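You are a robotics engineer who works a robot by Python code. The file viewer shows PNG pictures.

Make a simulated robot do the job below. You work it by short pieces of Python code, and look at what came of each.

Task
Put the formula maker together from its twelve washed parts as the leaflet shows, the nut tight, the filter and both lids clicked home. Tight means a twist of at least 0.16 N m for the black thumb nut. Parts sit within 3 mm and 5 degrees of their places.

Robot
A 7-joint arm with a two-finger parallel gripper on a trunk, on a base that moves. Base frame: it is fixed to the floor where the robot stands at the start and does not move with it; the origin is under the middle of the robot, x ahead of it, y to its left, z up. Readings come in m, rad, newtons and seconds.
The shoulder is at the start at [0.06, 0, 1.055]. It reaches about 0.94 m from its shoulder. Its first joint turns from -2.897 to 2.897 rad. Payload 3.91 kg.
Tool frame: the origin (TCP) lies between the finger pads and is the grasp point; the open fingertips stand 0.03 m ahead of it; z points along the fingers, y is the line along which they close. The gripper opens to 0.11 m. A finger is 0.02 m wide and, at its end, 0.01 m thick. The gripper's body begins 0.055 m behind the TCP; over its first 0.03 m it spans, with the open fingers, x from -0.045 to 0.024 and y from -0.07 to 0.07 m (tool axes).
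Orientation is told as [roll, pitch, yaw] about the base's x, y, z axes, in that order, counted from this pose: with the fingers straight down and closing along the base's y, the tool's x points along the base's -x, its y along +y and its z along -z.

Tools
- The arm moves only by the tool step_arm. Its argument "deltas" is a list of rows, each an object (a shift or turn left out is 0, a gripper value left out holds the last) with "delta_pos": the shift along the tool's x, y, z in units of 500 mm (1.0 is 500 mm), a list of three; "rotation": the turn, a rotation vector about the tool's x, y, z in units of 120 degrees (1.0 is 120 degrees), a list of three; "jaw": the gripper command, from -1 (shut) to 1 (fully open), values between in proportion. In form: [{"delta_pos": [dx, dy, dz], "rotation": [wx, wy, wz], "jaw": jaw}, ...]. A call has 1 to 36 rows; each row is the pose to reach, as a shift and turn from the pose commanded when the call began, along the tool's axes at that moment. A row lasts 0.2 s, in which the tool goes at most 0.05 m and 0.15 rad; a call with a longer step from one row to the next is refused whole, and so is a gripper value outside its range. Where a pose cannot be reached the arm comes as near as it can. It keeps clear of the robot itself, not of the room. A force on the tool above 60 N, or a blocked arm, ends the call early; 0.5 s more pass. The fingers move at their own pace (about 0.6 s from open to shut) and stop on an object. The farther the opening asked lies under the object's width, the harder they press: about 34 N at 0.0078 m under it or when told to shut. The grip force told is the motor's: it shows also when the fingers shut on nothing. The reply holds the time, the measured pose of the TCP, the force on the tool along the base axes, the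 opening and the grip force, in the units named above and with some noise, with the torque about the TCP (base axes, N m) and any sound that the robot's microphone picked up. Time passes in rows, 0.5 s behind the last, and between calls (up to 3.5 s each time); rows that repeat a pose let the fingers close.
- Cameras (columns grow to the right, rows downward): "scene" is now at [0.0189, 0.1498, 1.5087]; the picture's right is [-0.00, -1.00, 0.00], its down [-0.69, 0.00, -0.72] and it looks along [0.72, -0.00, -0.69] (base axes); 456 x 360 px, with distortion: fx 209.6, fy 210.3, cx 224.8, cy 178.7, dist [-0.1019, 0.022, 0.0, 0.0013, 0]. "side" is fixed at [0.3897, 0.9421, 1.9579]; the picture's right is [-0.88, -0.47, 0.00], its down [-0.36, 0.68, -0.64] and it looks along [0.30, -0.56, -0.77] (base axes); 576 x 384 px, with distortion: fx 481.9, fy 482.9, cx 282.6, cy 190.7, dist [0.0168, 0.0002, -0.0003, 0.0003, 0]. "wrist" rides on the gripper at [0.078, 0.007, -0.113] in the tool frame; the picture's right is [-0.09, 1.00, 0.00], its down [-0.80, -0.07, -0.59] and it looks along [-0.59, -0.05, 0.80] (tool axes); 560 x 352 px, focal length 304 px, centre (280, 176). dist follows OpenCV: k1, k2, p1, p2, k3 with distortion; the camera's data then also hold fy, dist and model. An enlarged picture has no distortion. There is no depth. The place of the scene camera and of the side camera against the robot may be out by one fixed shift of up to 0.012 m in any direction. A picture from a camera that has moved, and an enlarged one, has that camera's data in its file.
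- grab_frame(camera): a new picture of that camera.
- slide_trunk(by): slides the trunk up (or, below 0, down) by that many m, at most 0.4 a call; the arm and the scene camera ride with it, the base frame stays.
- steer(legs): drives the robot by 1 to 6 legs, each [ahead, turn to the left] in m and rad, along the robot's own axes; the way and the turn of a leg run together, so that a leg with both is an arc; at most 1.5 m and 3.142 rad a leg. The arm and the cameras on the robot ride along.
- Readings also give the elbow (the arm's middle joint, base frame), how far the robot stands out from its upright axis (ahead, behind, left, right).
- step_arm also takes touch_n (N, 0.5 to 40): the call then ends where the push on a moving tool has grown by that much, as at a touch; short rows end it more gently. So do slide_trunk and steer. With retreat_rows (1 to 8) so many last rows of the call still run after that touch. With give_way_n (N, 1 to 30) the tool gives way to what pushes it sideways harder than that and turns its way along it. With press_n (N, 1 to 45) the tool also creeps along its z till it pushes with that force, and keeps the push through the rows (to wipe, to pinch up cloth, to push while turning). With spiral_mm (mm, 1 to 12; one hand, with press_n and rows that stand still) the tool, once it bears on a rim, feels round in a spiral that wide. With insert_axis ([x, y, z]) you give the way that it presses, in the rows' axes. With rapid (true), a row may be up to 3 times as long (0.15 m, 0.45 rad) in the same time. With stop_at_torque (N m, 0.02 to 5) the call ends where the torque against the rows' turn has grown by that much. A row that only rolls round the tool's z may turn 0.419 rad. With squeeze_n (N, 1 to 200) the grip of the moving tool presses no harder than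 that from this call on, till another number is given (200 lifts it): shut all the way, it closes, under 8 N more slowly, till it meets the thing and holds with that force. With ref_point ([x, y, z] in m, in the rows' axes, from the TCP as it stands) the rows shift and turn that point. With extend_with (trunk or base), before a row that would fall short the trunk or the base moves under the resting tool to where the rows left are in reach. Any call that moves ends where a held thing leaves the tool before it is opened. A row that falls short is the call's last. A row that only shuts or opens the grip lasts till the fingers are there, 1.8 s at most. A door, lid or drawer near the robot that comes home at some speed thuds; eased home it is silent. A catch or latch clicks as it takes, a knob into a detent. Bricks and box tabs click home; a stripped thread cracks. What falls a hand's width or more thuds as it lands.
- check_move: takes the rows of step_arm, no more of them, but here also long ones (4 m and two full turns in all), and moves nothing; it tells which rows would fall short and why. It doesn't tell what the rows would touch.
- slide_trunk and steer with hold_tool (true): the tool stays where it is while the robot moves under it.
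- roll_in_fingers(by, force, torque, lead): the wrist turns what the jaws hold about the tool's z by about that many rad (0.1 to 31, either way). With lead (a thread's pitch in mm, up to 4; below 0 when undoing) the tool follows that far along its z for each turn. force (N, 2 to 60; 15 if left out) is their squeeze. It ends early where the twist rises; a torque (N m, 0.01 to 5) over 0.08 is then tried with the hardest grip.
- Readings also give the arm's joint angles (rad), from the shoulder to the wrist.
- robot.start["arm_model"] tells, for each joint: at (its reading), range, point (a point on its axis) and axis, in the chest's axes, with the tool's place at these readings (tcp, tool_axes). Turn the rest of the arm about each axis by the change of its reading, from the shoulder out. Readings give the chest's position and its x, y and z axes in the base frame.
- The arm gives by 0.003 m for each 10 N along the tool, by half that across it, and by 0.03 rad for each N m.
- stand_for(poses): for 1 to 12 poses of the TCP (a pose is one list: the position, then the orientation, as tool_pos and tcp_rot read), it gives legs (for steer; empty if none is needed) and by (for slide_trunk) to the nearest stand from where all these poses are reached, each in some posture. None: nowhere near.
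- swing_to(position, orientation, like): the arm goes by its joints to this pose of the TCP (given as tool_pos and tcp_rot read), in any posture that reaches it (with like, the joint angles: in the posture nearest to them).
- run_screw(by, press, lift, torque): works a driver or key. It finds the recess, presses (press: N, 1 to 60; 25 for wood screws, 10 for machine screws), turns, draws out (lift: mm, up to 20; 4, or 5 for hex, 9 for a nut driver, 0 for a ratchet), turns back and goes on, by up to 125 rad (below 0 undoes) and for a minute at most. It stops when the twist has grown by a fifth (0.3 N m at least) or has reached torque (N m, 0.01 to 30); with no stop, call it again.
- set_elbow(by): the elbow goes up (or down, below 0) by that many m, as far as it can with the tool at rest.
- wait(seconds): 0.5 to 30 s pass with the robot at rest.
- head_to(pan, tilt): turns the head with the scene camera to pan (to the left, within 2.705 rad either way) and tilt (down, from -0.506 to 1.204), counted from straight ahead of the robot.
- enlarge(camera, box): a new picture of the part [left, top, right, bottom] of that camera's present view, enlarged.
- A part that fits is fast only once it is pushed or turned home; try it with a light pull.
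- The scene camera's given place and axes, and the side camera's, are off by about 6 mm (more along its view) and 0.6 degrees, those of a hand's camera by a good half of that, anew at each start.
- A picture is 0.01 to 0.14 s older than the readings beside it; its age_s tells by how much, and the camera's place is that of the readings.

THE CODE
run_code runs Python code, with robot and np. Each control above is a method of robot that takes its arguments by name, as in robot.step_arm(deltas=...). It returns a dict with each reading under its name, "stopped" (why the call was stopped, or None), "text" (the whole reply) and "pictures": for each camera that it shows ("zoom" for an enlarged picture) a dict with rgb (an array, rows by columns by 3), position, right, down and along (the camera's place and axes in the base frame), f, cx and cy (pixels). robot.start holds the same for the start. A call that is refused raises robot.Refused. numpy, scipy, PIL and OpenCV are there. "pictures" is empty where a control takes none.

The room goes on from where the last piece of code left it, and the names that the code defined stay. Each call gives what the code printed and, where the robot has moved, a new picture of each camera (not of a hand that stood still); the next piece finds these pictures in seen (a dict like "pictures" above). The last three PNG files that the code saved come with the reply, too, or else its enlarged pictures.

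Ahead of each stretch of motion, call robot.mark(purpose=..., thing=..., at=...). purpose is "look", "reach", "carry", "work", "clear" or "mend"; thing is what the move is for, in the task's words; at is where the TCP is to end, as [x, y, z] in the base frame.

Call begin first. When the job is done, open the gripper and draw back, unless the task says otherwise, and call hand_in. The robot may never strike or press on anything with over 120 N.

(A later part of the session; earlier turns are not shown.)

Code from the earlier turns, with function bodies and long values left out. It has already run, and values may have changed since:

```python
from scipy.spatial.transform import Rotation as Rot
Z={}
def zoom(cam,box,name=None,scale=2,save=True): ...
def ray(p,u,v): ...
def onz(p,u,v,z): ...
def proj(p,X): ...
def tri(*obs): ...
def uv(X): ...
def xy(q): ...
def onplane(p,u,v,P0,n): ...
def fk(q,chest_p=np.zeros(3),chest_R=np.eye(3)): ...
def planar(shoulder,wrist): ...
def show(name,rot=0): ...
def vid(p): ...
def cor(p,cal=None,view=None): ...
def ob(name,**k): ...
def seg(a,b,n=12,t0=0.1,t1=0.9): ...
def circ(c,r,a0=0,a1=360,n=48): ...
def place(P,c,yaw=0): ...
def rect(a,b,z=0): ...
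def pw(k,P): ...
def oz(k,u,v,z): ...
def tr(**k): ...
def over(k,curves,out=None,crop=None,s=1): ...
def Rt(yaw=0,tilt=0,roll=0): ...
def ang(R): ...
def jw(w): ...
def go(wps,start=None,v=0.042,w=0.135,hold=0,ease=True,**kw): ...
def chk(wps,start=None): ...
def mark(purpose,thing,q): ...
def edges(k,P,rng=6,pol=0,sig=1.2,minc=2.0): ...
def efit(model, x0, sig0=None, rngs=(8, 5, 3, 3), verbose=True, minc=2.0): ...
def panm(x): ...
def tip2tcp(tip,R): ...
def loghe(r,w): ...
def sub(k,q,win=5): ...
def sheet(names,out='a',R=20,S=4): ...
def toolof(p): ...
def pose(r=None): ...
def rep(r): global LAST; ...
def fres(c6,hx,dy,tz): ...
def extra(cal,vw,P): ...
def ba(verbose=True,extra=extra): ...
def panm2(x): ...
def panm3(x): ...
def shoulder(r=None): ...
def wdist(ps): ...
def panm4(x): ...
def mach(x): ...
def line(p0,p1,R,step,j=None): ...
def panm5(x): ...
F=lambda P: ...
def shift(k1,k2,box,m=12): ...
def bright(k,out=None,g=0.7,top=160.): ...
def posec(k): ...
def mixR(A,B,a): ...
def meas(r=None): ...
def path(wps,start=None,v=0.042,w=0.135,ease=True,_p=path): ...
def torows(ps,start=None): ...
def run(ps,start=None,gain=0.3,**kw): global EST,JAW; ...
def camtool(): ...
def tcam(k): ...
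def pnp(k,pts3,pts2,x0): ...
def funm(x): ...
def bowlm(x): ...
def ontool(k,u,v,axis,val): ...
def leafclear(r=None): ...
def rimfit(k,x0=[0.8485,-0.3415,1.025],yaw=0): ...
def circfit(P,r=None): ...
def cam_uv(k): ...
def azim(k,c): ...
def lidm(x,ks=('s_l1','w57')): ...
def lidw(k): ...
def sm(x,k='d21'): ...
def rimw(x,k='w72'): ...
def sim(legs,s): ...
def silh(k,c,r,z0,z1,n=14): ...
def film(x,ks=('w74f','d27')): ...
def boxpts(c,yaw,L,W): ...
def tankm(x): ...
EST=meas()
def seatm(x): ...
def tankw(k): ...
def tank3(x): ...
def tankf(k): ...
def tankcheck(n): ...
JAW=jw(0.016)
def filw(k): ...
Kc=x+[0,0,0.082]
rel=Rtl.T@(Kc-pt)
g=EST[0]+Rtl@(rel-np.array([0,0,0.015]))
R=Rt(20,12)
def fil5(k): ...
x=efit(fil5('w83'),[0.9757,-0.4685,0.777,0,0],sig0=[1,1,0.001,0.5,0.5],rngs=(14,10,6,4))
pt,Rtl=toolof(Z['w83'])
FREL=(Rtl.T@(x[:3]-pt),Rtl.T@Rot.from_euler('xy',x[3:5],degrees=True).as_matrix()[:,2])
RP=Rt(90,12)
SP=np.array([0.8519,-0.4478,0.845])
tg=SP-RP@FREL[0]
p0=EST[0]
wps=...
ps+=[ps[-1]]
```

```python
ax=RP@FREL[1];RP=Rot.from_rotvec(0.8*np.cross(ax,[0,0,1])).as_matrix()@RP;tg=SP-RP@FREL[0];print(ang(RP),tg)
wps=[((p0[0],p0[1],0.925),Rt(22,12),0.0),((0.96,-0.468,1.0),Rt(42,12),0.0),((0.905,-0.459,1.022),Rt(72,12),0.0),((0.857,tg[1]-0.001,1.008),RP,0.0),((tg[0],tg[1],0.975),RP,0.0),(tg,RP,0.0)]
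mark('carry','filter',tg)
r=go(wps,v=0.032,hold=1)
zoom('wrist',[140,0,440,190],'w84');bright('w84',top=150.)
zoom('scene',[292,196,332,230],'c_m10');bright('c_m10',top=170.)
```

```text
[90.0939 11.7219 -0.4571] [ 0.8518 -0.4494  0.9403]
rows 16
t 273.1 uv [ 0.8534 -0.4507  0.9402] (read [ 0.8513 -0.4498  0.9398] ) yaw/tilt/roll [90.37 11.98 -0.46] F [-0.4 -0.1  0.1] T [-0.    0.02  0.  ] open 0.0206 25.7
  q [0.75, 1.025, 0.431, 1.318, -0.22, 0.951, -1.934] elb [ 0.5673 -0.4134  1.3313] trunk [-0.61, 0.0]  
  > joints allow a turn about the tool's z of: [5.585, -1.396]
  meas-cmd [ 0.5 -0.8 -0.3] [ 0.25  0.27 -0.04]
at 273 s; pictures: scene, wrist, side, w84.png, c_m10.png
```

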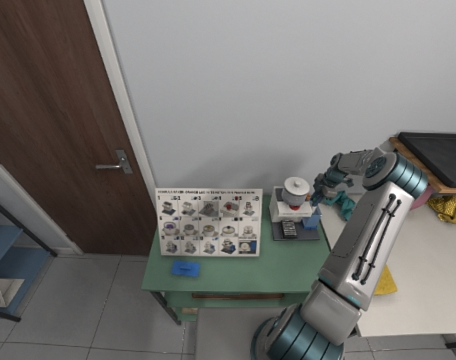

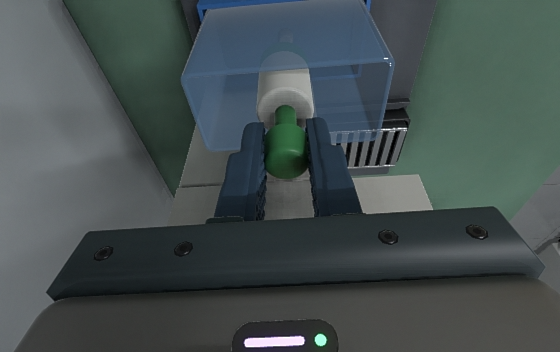

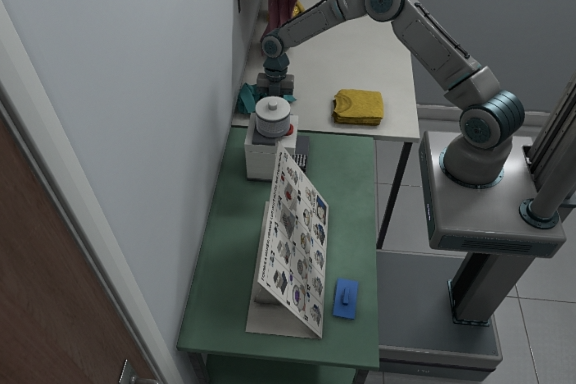

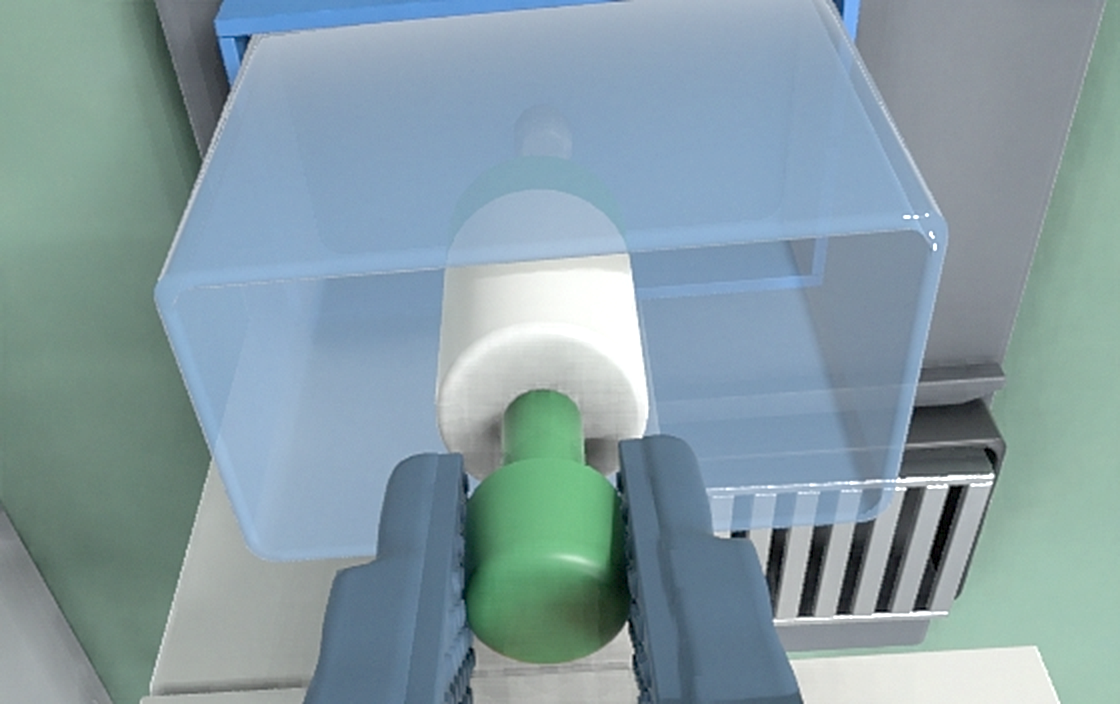

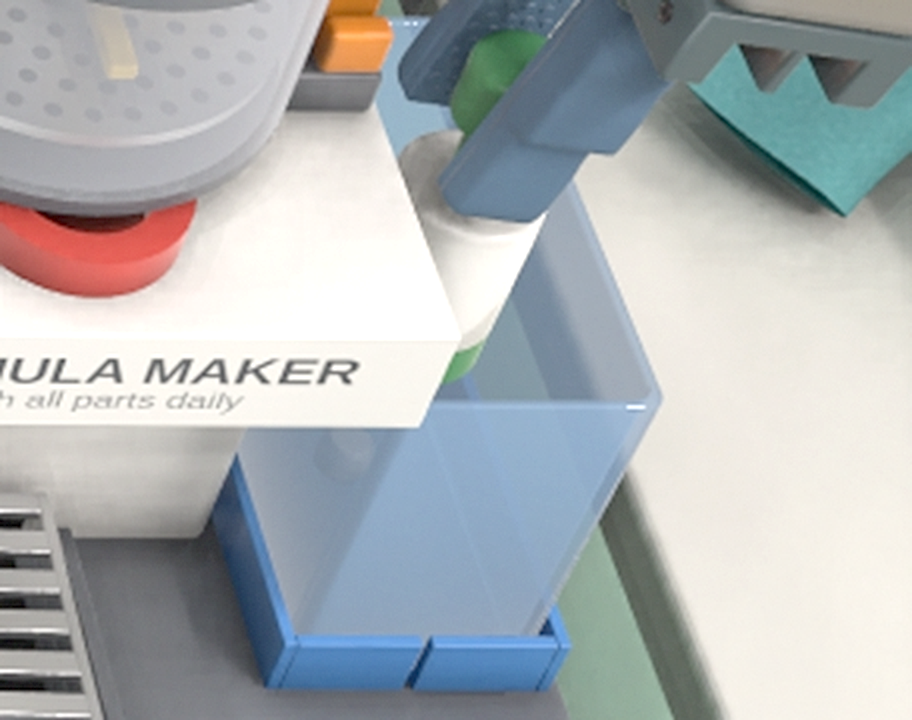

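```python
def tankr(k):
    def m(x):
        u,v,yaw,zt=x;T=boxpts([u,v,zt],yaw,0.110,0.056);I=boxpts([u,v,zt],yaw,0.104,0.050)
        return [(k,seg(T['br'],T['bl'],20,0.1,0.85)),(k,seg(T['fr'],T['fl'],20,0.1,0.7)),(k,seg(I['fr'],I['br'],16,0.05,0.33)),(k,seg(I['fr'],I['br'],16,0.66,0.95)),(k,seg(T['bl'],T['fl'],8,0.05,0.18)),(k,seg(T['bl'],T['fl'],8,0.78,0.92))]
    return m
def filtcheck(k,x0=(0.852,-0.4478,0,0.891)):
    xt=efit(tankr(k),x0,rngs=(14,10,6,4,3))
    pt,Rtl=toolof(Z[k]);c=pt+Rtl@FREL[0];ax=Rtl@FREL[1];e0=[np.degrees(-ax[1]),np.degrees(ax[0])]
    def fm(x):
        o=fil5(k)(x);Rr=Rot.from_euler('xy',x[3:5],degrees=True).as_matrix()
        o[2]=(k,o[2][1]+0.002*Rr[:,2]);return o
    xf=efit(fm,[*c,*e0],sig0=[1,1,0.0005,0.5,0.5],rngs=(8,5,3),minc=1.0);print('pred',c,e0)
    over(k,[m[1] for m in tankr(k)(xt)]+[m[1] for m in fm(xf)]+[circ([xt[0],xt[1],xt[3]-0.0965],0.006),circ([xt[0],xt[1],xt[3]-0.0865],0.005)])
    print('tank-filter',xt[:2]-xf[:2],'floor-bottom',xt[3]-0.0965-xf[2]);return xt,xf
xt,xf=filtcheck('w84')
zoom('wrist',[255,20,320,70],'w84z',save=False);im=Z['w84z']['rgb'].astype(float);Z['w84z']['rgb']=np.clip((im-im[100:500,300:800].mean((0,1)))*7+128,0,255).astype(np.uint8)
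over('w84z',[circ([xt[0],xt[1],xt[3]-0.0965],0.006),circ([xt[0],xt[1],xt[3]-0.0865],0.005),circ(xf[:3],0.0161)])
```

```text
fit [ 0.8517 -0.4466  0.1093  0.891 ] n 86 med 0.24 [('w84', 18, -0.2), ('w84', 20, 0.0), ('w84', 16, 0.0), ('w84', 13, 0.2), ('w84', 8, 0.8), ('w84', 7, -0.1)]
fit [ 0.8535 -0.4487  0.8449  0.2676  0.1179] n 90 med 0.25 [('w84', 21, -0.0), ('w84', 16, 0.0), ('w84', 20, 0.0), ('w84', 14, 0.0), ('w84', 14, -0.3)]
pred [ 0.8535 -0.4487  0.8449] [np.float64(0.32666724862285135), np.float64(0.10780285172908298)]
tank-filter [-0.0018  0.0021] floor-bottom -0.05044781984575675
at 273 s; pictures: w84.png, w84z.png
```

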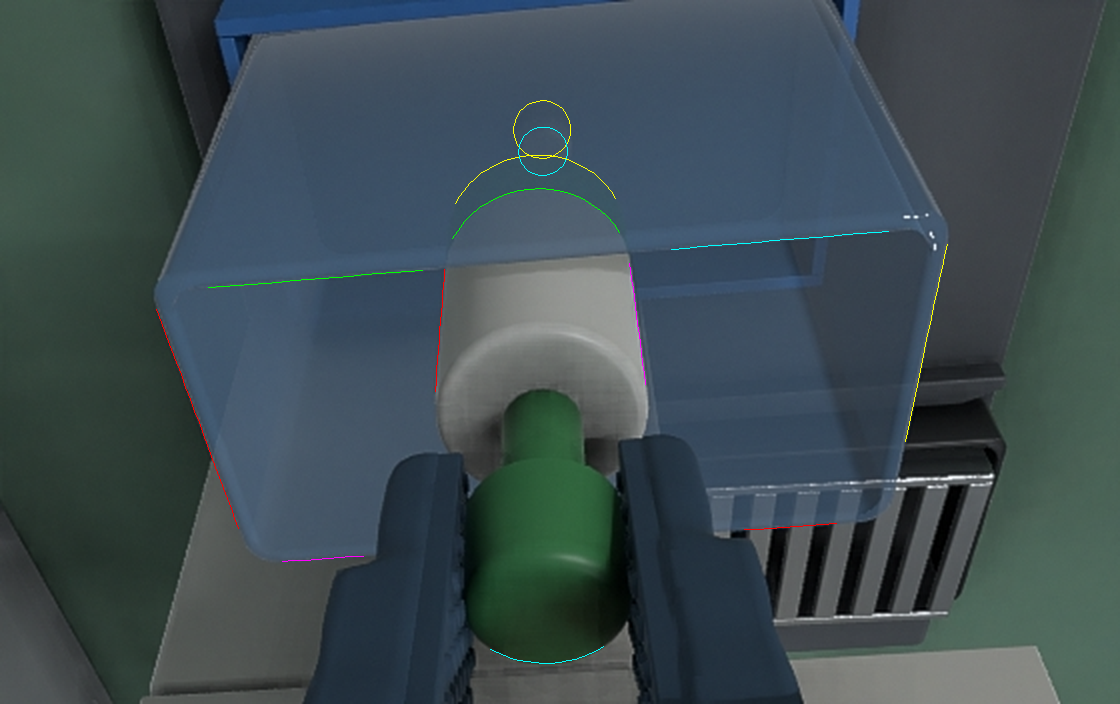

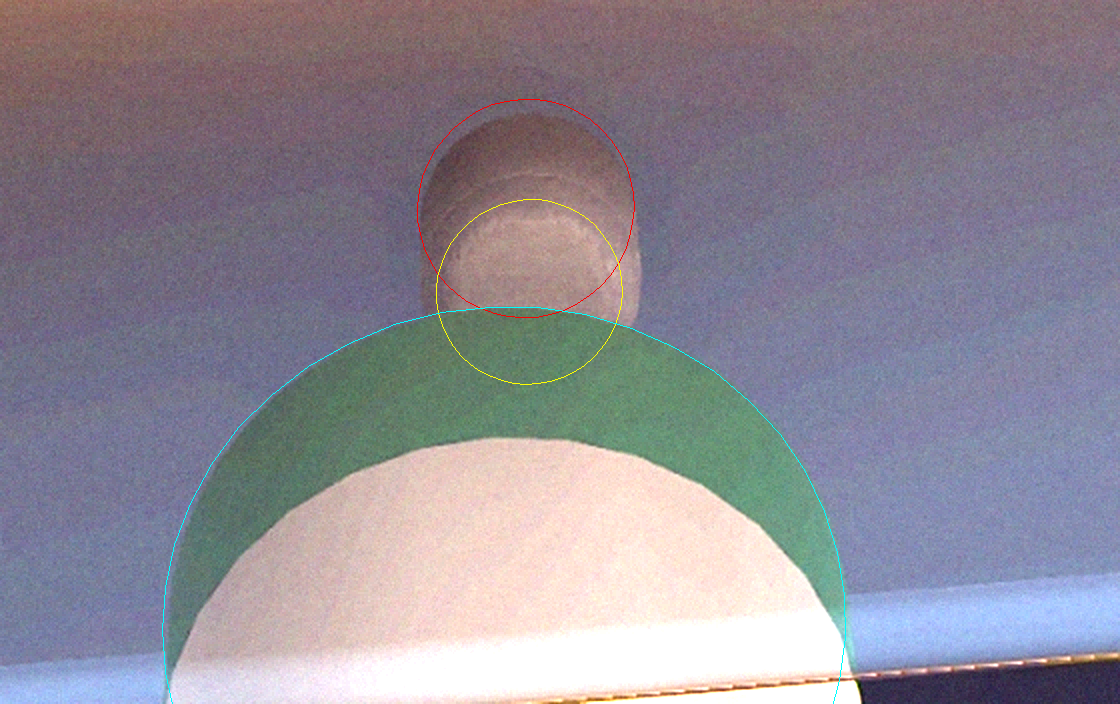

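```python
p0=EST[0];R=EST[1];b=p0+np.array([-0.0019,0.0025,-0.0355])
mark('carry','filter',b)
ps=path([(p0+np.array([-0.0019,0.0025,-0.02]),R,0.0),(b,R,0.0)],v=0.012)
r=run(ps)
zoom('wrist',[140,0,440,200],'w85',save=False);xt,xf=filtcheck('w85')
zoom('scene',[290,180,345,230],'c_m11');bright('c_m11',top=170.)
```

```text
t 274.5 uv [ 0.8499 -0.4479  0.9046] (read [ 0.8496 -0.4487  0.904 ] ) yaw/tilt/roll [90.24 12.01 -0.48] F [ 0.6 -0.  -1. ] T [-0.02 -0.    0.01] open 0.0206 25.7
  q [0.742, 1.08, 0.417, 1.319, -0.232, 0.894, -1.934] elb [ 0.574  -0.4183  1.315 ] trunk [-0.61, 0.0]  
  > joints allow a turn about the tool's z of: [5.76, -1.396]
  meas-cmd [-0.3 -1.1 -0.4] [ 0.05  0.21 -0.04]
fit [ 0.8503 -0.4459 -0.0226  0.8907] n 84 med 0.24 [('w85', 20, -0.0), ('w85', 20, -0.0), ('w85', 16, 0.0), ('w85', 12, 0.1), ('w85', 6, 0.3), ('w85', 6, -0.9)]
fit [ 0.8501 -0.4459  0.8093  0.2969  0.1247] n 93 med 0.24 [('w85', 24, -0.0), ('w85', 16, -0.1), ('w85', 20, 0.2), ('w85', 14, 0.0), ('w85', 14, -0.0)]
pred [ 0.85   -0.4458  0.8093] [np.float64(0.3530159958129897), np.float64(0.09263555154800872)]
tank-filter [0.0002 0.    ] floor-bottom -0.015181451172128546
at 274 s; pictures: scene, wrist, side, w85.png, c_m11.png
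```

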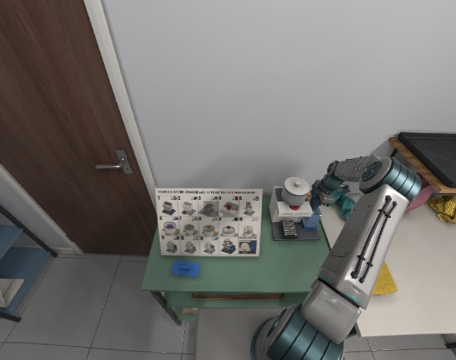

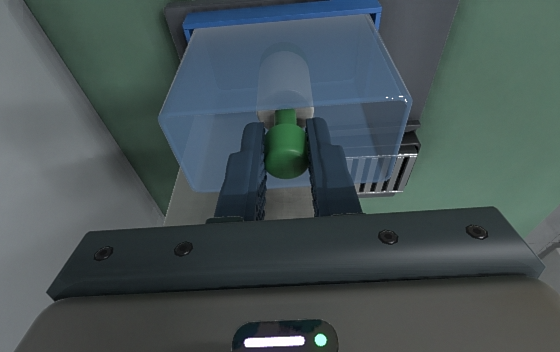

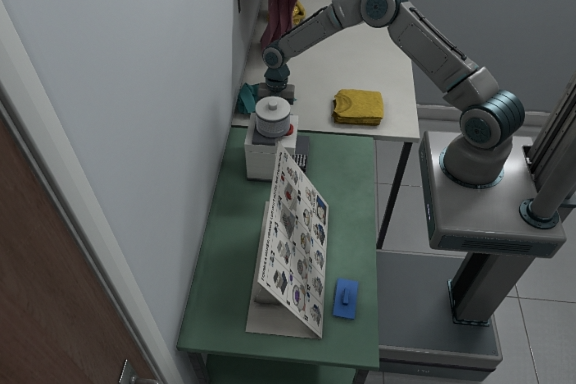

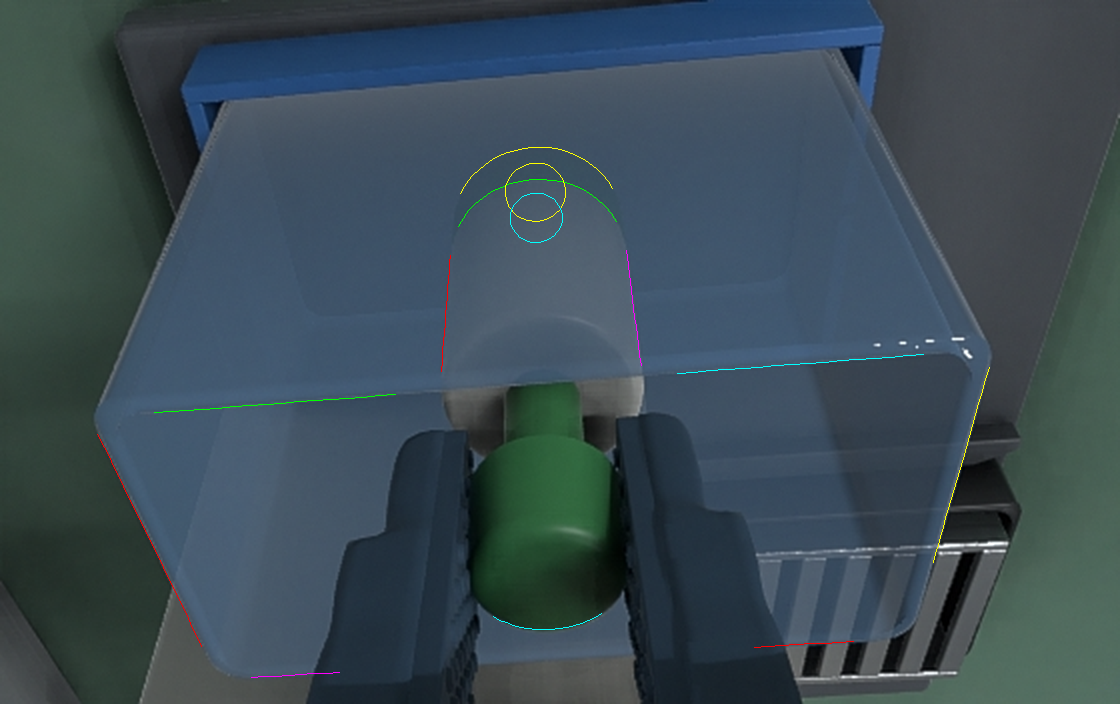

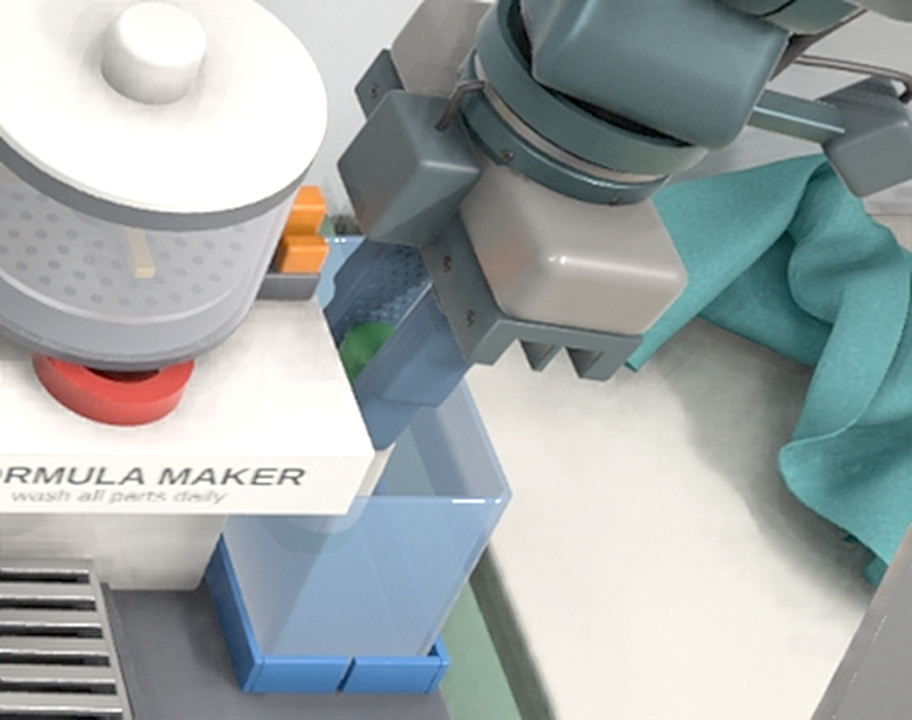

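```python
p0=EST[0];R=EST[1];a=p0+np.array([0.0001,0.0003,-0.002]);b=a+[0,0,-0.014]
mark('carry','filter',b+[0,0,0.001])
r=run([(a,R,JAW)]+line(a,b,R,0.0015),touch_n=4);print(p0-EST[0])
zoom('wrist',[140,0,440,215],'w86',save=False);xt,xf=filtcheck('w86')
```

```text
t 276.6 uv [ 0.8512 -0.4482  0.896 ] (read [ 0.8508 -0.4478  0.8965] ) yaw/tilt/roll [90.24 11.99 -0.54] F [0.2 0.3 0.7] T [-0.02 -0.01  0.01] open 0.0206 25.6
  q [0.742, 1.094, 0.415, 1.318, -0.236, 0.883, -1.936] elb [ 0.5736 -0.4212  1.3082] trunk [-0.61, 0.0] STOP: stopped in row 8: the force on the tool changed by as much as was asked; the commanded pose now lies on the row's line, as far along as the tool got
  > joints allow a turn about the tool's z of: [5.76, -1.396]
  > stopped in row 8: the force on the tool changed by as much as was asked; the commanded pose now lies on the row's line, as far along as the tool got
[-0.001   0.0005  0.0083]
fit [ 0.8515 -0.4463  0.0384  0.8905] n 82 med 0.23 [('w86', 20, 0.1), ('w86', 20, -0.0), ('w86', 16, -0.2), ('w86', 11, 0.4), ('w86', 5, 0.2), ('w86', 6, -0.9)]
fit [ 0.8516 -0.4461  0.8007  0.3252  0.001 ] n 91 med 0.25 [('w86', 24, -0.1), ('w86', 16, -0.0), ('w86', 20, 0.3), ('w86', 14, 0.0), ('w86', 12, -0.2)]
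pred [ 0.8515 -0.4461  0.8007] [np.float64(0.3377422413990678), np.float64(0.030046657245037686)]
tank-filter [-0.0001 -0.0002] floor-bottom -0.006697073282942889
at 277 s; pictures: scene, wrist, side, w86.png
```

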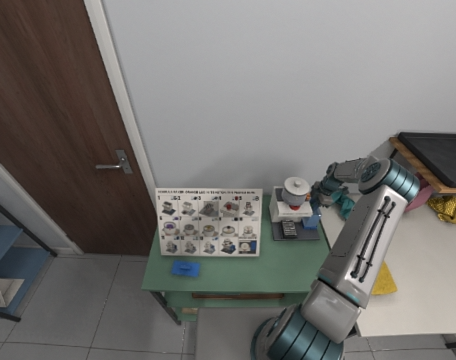

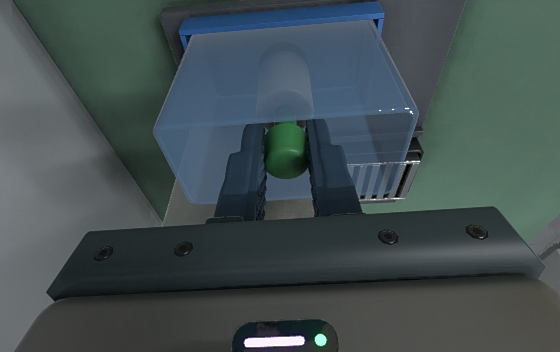

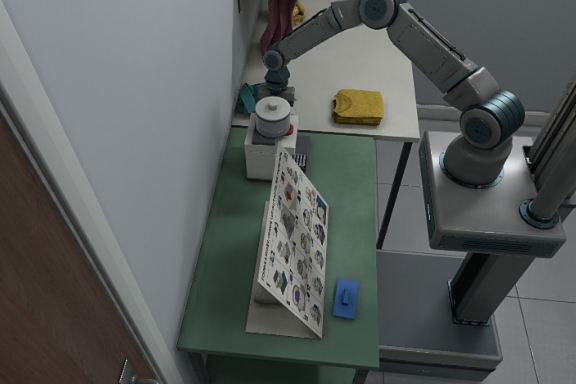

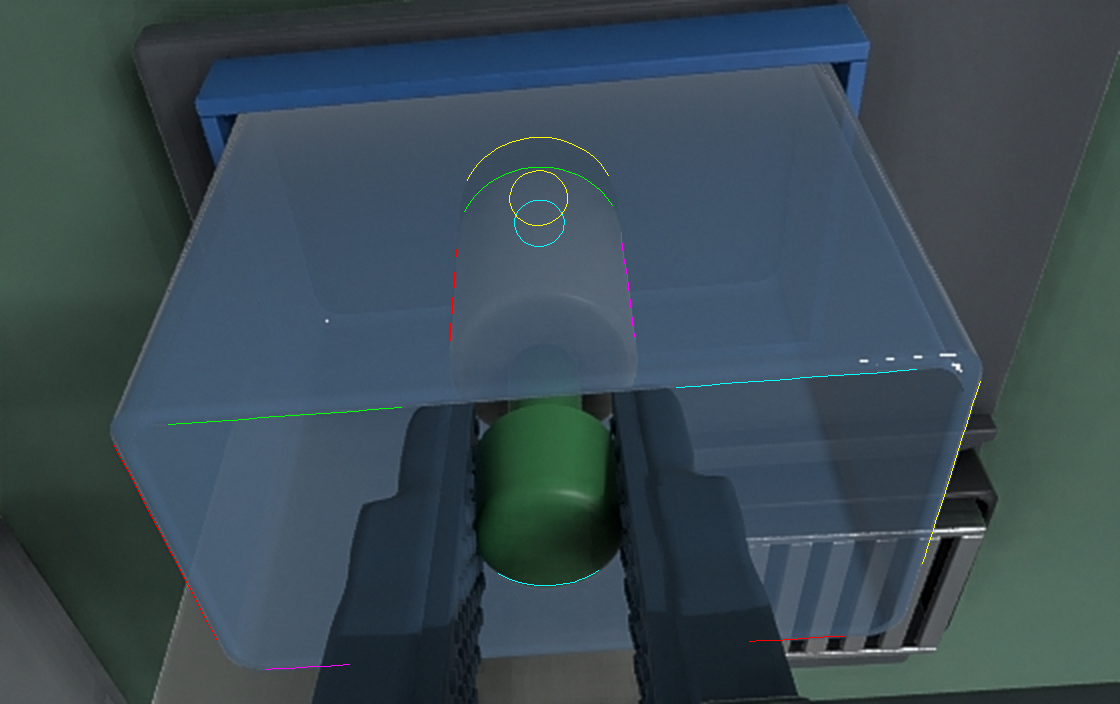

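```python
p0=EST[0];R=EST[1];b=p0+[0,0,-0.011]
mark('work','filter',p0+[0,0,-0.006])
r=run(line(p0,b,R,0.001),touch_n=16);print(p0-EST[0])
zoom('wrist',[140,0,440,215],'w87',save=False);xt,xf=filtcheck('w87')
```

```text
t 279.0 uv [ 0.8504 -0.4484  0.8918] (read [ 0.8506 -0.4481  0.8922] ) yaw/tilt/roll [90.34 11.93 -0.54] F [-2.1  1.  11.4] T [ 0.05  0.12 -0.01] open 0.0206 25.7
  q [0.738, 1.107, 0.412, 1.309, -0.237, 0.88, -1.936] elb [ 0.5787 -0.4243  1.3013] trunk [-0.61, 0.0]  
  > joints allow a turn about the tool's z of: [5.76, -1.396]
  > heard: snap
[0.0005 0.0003 0.0043]
fit [ 0.8506 -0.4465  0.2192  0.8916] n 76 med 0.25 [('w87', 20, -0.0), ('w87', 20, -0.0), ('w87', 16, -0.0), ('w87', 7, -0.0), ('w87', 5, 0.3), ('w87', 4, -2.4)]
fit [ 0.8508 -0.4464  0.7965  0.2737 -0.0115] n 90 med 0.24 [('w87', 24, -0.2), ('w87', 16, 0.0), ('w87', 20, 0.3), ('w87', 14, -0.0), ('w87', 11, -0.2)]
pred [ 0.8506 -0.4464  0.7965] [np.float64(0.27774687137480597), np.float64(0.027836883310850918)]
tank-filter [-0.0001 -0.0001] floor-bottom -0.0013813787713464754
at 279 s; pictures: scene, wrist, side, w87.png
```

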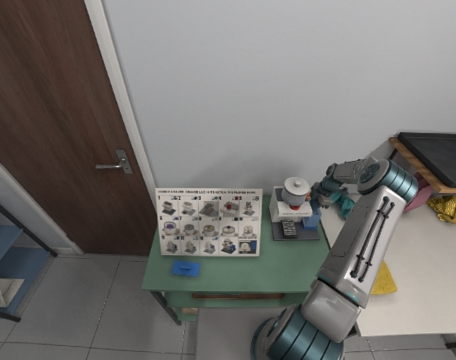

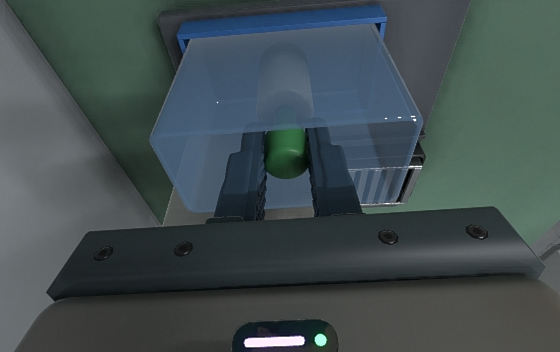

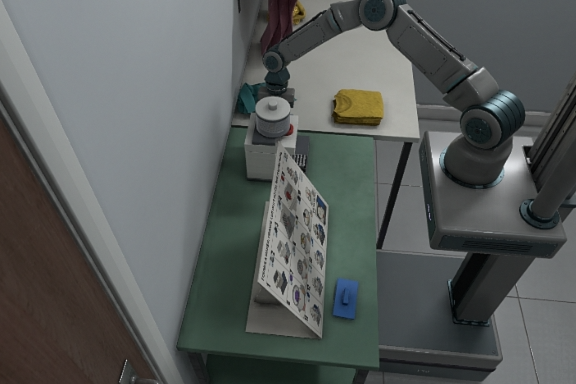

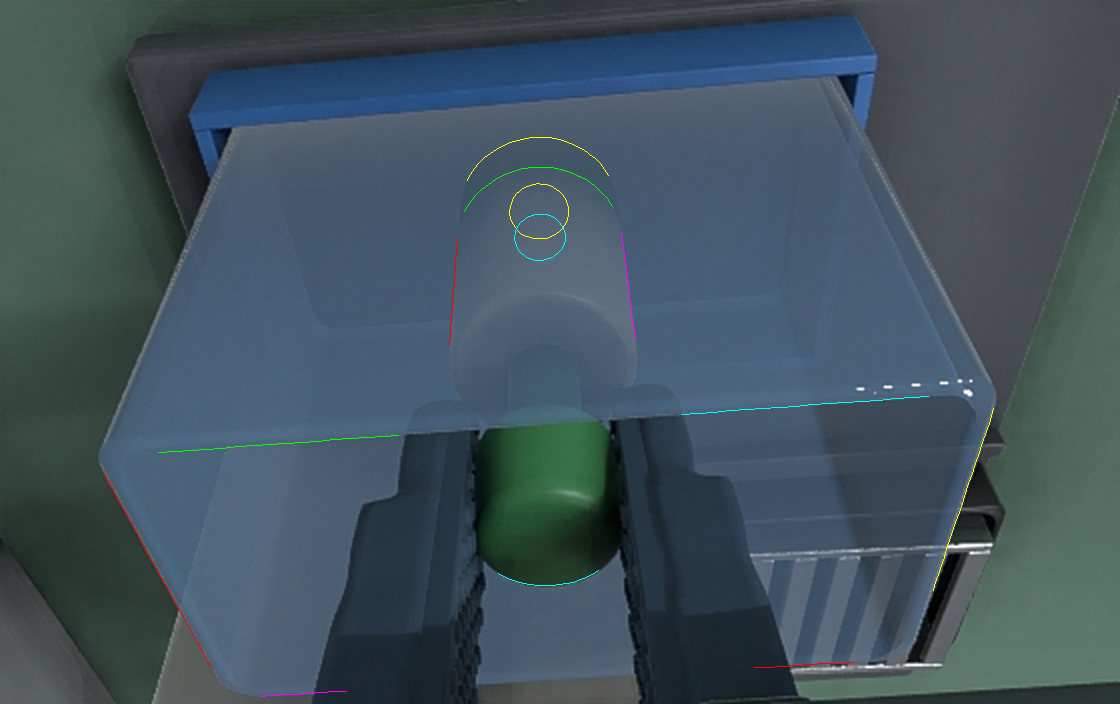

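```python
zoom('scene',[298,208,322,226],'c_m12',save=False)
p0=EST[0];R=EST[1];b=p0+[0,0,0.0082]
mark('work','filter',p0+[0,0,0.002])
ps=line(p0,p0+[0,0,0.005],R,0.0025)+line(p0+[0,0,0.005],b,R,0.0016);ps+=[ps[-1]]
r=run(ps);print(p0-EST[0])
zoom('wrist',[140,0,440,215],'w88',save=False);xt,xf=filtcheck('w88')
zoom('scene',[298,208,322,226],'c_m13');bright('c_m13',top=150.)
print('tank rim shift px',shift('c_m12','c_m13',(560,270,830,380)))
```

```text
t 280.2 uv [ 0.8499 -0.4492  0.8939] (read [ 0.8499 -0.4477  0.8927] ) yaw/tilt/roll [90.21 11.89 -0.46] F [ 0.2  0.  -1.6] T [-0.   -0.03 -0.03] open 0.0206 25.9
  q [0.74, 1.101, 0.414, 1.314, -0.237, 0.878, -1.936] elb [ 0.5755 -0.4231  1.3053] trunk [-0.61, 0.0]  
  > joints allow a turn about the tool's z of: [5.76, -1.396]
[ 0.0006  0.0002 -0.0013]
fit [ 0.8514 -0.4461 -0.55    0.8918] n 76 med 0.45 [('w88', 20, 0.1), ('w88', 20, 0.1), ('w88', 16, 0.4), ('w88', 12, -0.3), ('w88', 1, -0.6), ('w88', 3, -1.6)]
fit [ 0.8502 -0.4472  0.7986  0.2343  0.0696] n 93 med 0.25 [('w88', 24, -0.3), ('w88', 16, -0.0), ('w88', 20, 0.2), ('w88', 14, 0.0), ('w88', 14, -0.2)]
pred [ 0.85   -0.4472  0.7986] [np.float64(0.24154240414111944), np.float64(0.11324958244756118)]
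tank-filter [0.0012 0.0011] floor-bottom -0.003296030056553101
tank rim shift px [ 4.3149 -4.3174  0.9958]
at 280 s; pictures: scene, wrist, side, w88.png, c_m13.png
```

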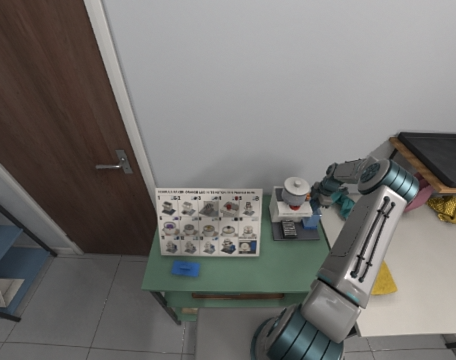

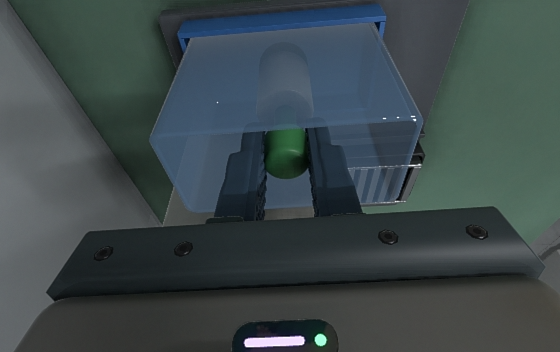

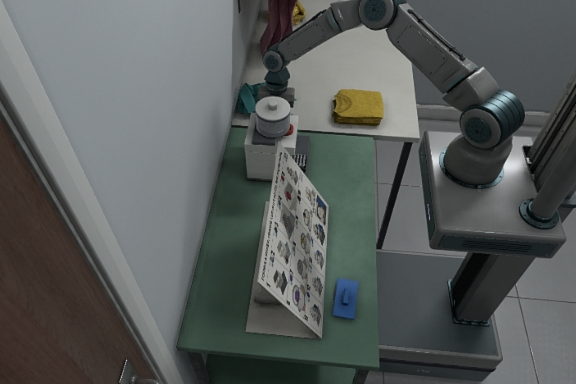

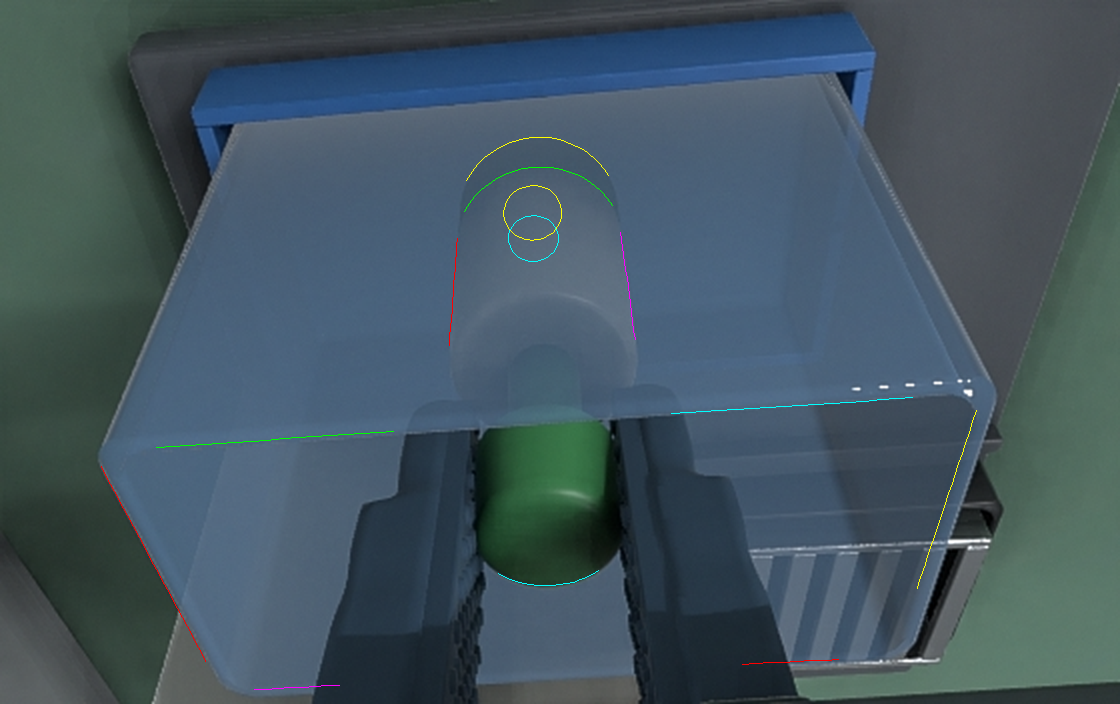

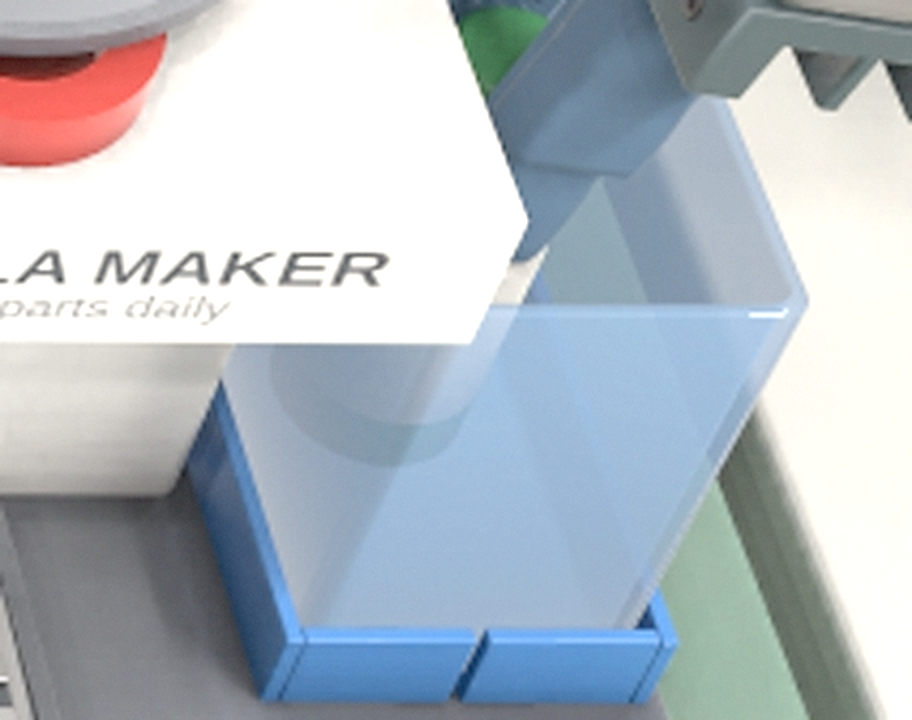

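```python
print('tank in wrist px',shift('w87','w88',(80,380,330,700)),shift('w87','w88',(850,330,1010,460)))
zoom('side',[312,272,380,326],'s_k1');bright('s_k1',top=130.)
zoom('scene',[163,252,208,286],'c_k1');bright('c_k1',top=150.)
```

```text
tank in wrist px [0.1187 0.0955 0.9938] [-0.6004 -0.1615  0.8451]
at 280 s; pictures: s_k1.png, c_k1.png
```

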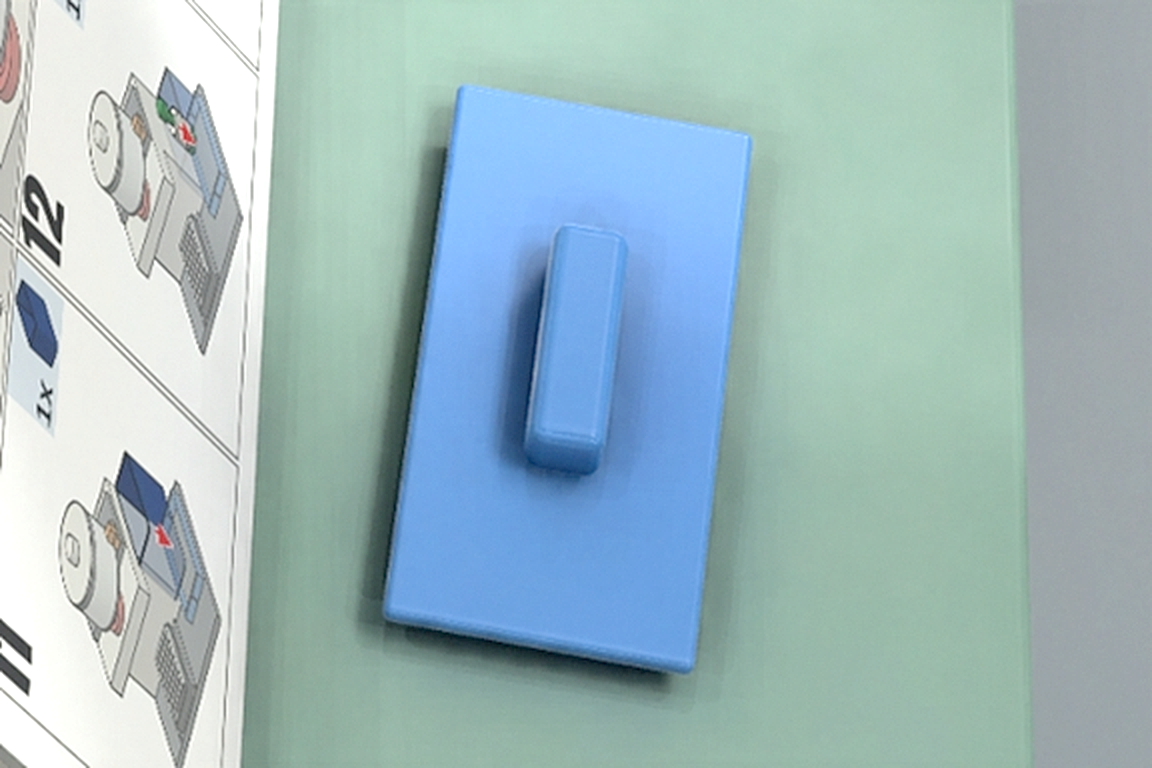

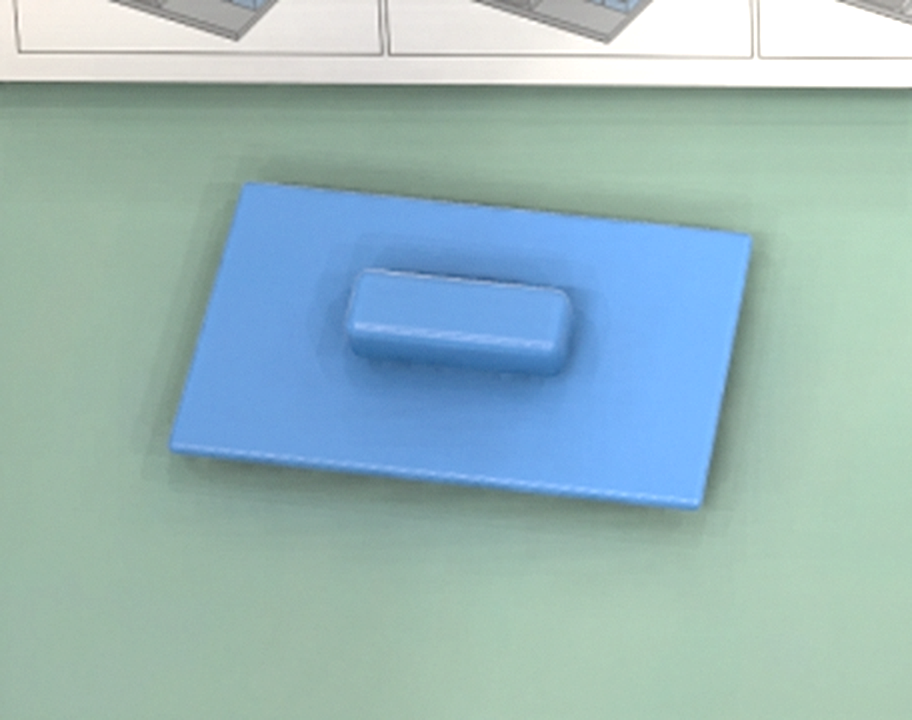

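```python
for q,w in [((460,85),(752,236)),((752,134),(702,502)),((694,666),(169,444)),((384,614),(244,181)),((558,225),(574,288)),((628,232),(570,343)),((605,440),(346,325)),((532,430),(358,267))]:
    print(tr(s_k1=q,c_k1=w))
def klm(x):
    u,v,yaw,zt,L,W,hz,hl,hw=x;T=boxpts([u,v,zt],yaw,L,W);B=boxpts([u,v,zt-0.003],yaw,L,W);H=boxpts([u,v,zt+hz],yaw,hl,hw);Hb=boxpts([u,v,zt+0.001],yaw,hl,hw)
    s=lambda a,b,n=16:seg(a,b,n,0.12,0.88)
    # long axis along +v: f = right end, b = left end, r = far side, l = near side
    return [('s_k1',s(T['fr'],T['fl'])),('s_k1',s(T['fl'],T['bl'])),('s_k1',s(B['br'],B['bl'])),('s_k1',s(B['fr'],B['br'])),('c_k1',s(T['fr'],T['br'])),('c_k1',s(T['br'],T['bl'])),('c_k1',s(B['fl'],B['bl'])),('c_k1',s(B['fr'],B['fl'])),
            ('s_k1',s(H['fr'],H['fl'],6)),('s_k1',s(H['fl'],H['bl'],10)),('c_k1',s(H['fr'],H['br'],10)),('s_k1',s(Hb['br'],Hb['bl'],6)),('c_k1',s(Hb['fl'],Hb['bl'],10))]
KL=efit(klm,[0.609,0.112,84,0.786,0.110,0.056,0.014,0.044,0.014],rngs=(12,8,5,3))
over('s_k1',[m[1] for m in klm(KL) if m[0]=='s_k1']);over('c_k1',[m[1] for m in klm(KL) if m[0]=='c_k1'])
```

```text
(array([0.631 , 0.0555, 0.7876]), [0.0003, 0.0003])
(array([0.5763, 0.0607, 0.7883]), [0.0008, 0.0008])
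(array([0.5871, 0.1697, 0.7892]), [0.0007, 0.0007])
(array([0.6423, 0.1646, 0.7879]), [0.0005, 0.0005])
(array([0.6138, 0.0898, 0.8004]), [0.0011, 0.0011])
(array([0.6017, 0.0896, 0.8008]), [0.002, 0.002])
(array([0.6049, 0.1345, 0.8039]), [0.0008, 0.0008])
(array([0.6176, 0.1338, 0.8032]), [0.0002, 0.0002])
fit [ 0.609   0.1128 84.288   0.788   0.1095  0.0562  0.0135  0.0432  0.0143] n 153 med 0.28 [('s_k1', 16, 0.1), ('s_k1', 15, 0.2), ('s_k1', 16, -0.2), ('s_k1', 16, 0.9), ('c_k1', 16, -1.1), ('c_k1', 16, 0.5), ('c_k1', 0, None), ('c_k1', 16, 0.0), ('s_k1', 5, -0.2), ('s_k1', 10, -0.3), ('c_k1', 10, -0.1), ('s_k1', 4, -0.5), ('c_k1', 4, 1.4)]
at 280 s; pictures: s_k1.png, c_k1.png
```

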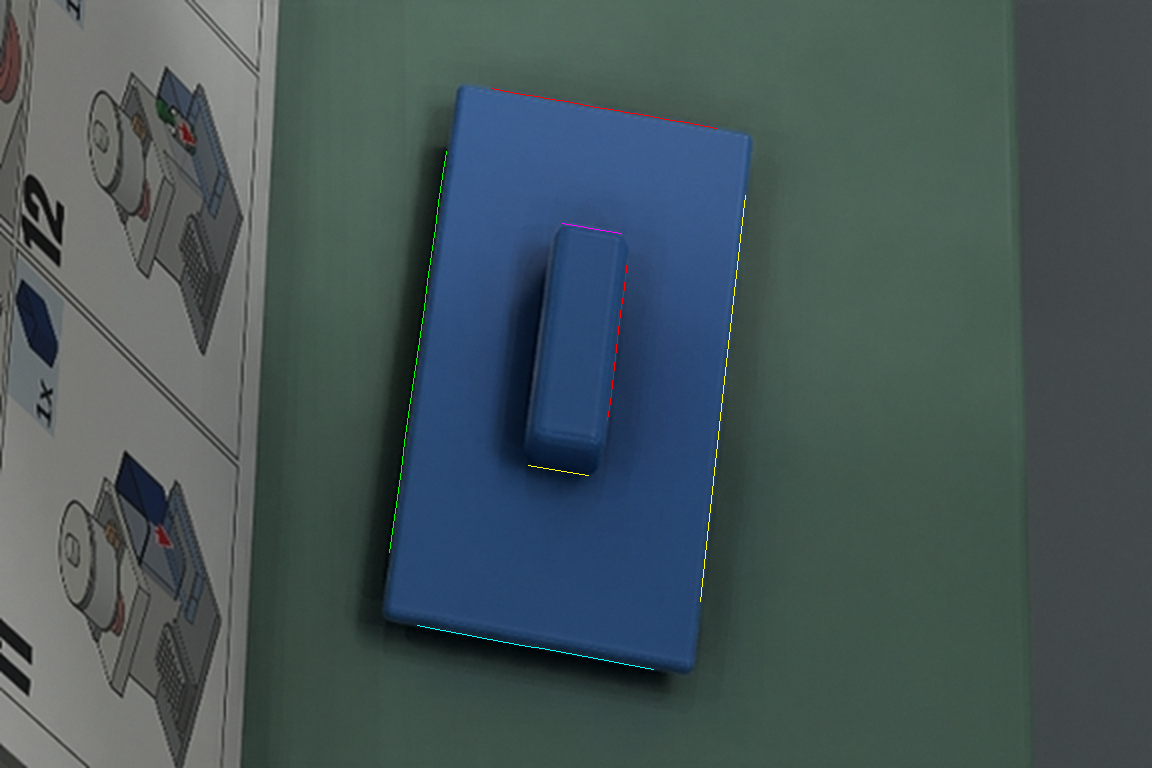

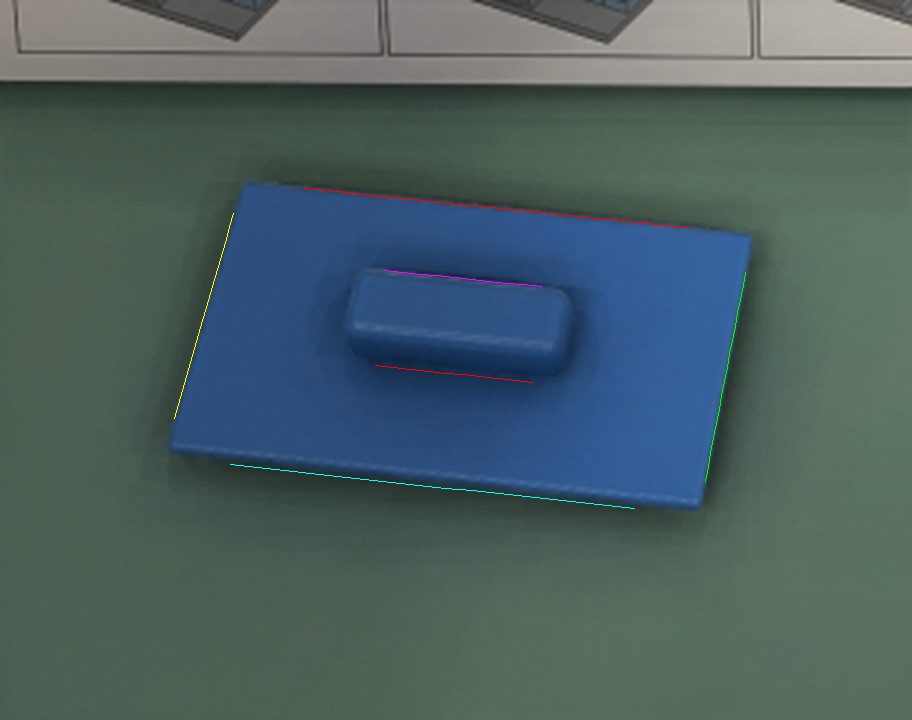

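```python
p0=EST[0];R=EST[1];a=p0+np.array([0.0003,0.0003,-0.0024])
mark('clear','filter',a+[0,0,0.055])
ps=[(p0+[0,0,-0.0014],R,JAW),(a,R,JAW),(a,R,jw(0.034)),(a,R,jw(0.034))]
ps+=[(a+np.array([0,-0.001,0.012]),R,jw(0.034)),(a+np.array([0,-0.003,0.034]),R,jw(0.034))]
JAW=jw(0.034)
RK=Rt(KL[2]-90);hK=np.array([KL[0],KL[1],0.852])
ps2=path([((0.848,-0.456,0.965),R,0.036),((0.80,-0.466,1.01),Rt(78,9),0.042),((0.71,-0.40,1.03),Rt(55,5),0.05),((0.65,-0.22,1.0),Rt(25,1),0.058),((0.616,0.0,0.93),Rt(0),0.06),((hK[0],hK[1]-0.008,0.878),RK,0.06),(hK,RK,0.06)],start=ps[-1][:2])
print(len(ps+ps2),wdist(ps2).min(),robot.check_move(deltas=torows(ps+ps2))['text'])
mark('reach','tank lid',hK)
r=run(ps+ps2)
zoom('wrist',[140,0,440,200],'w90');bright('w90',top=150.)
zoom('scene',[292,196,332,230],'c_m14');bright('c_m14',top=170.)
```

```text
28 0.334 every row is in reach
t 286.3 uv [0.6108 0.113  0.8503] (read [0.6098 0.1137 0.8502] ) yaw/tilt/roll [-5.74  0.13  0.03] F [ 0.2 -0.1 -0.6] T [ 0.02 -0.01 -0.02] open 0.0589 0.0
  q [-0.838, 0.853, -0.059, 2.042, 0.175, 0.25, 0.733] elb [0.5115 0.0363 1.3857] trunk [-0.61, 0.0]  
  > joints allow a turn about the tool's z of: [3.142, -4.887]
  meas-cmd [ 1.3  0.5 -1.8] [-0.03  0.14  0.04]
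at 286 s; pictures: scene, wrist, side, w90.png, c_m14.png
```

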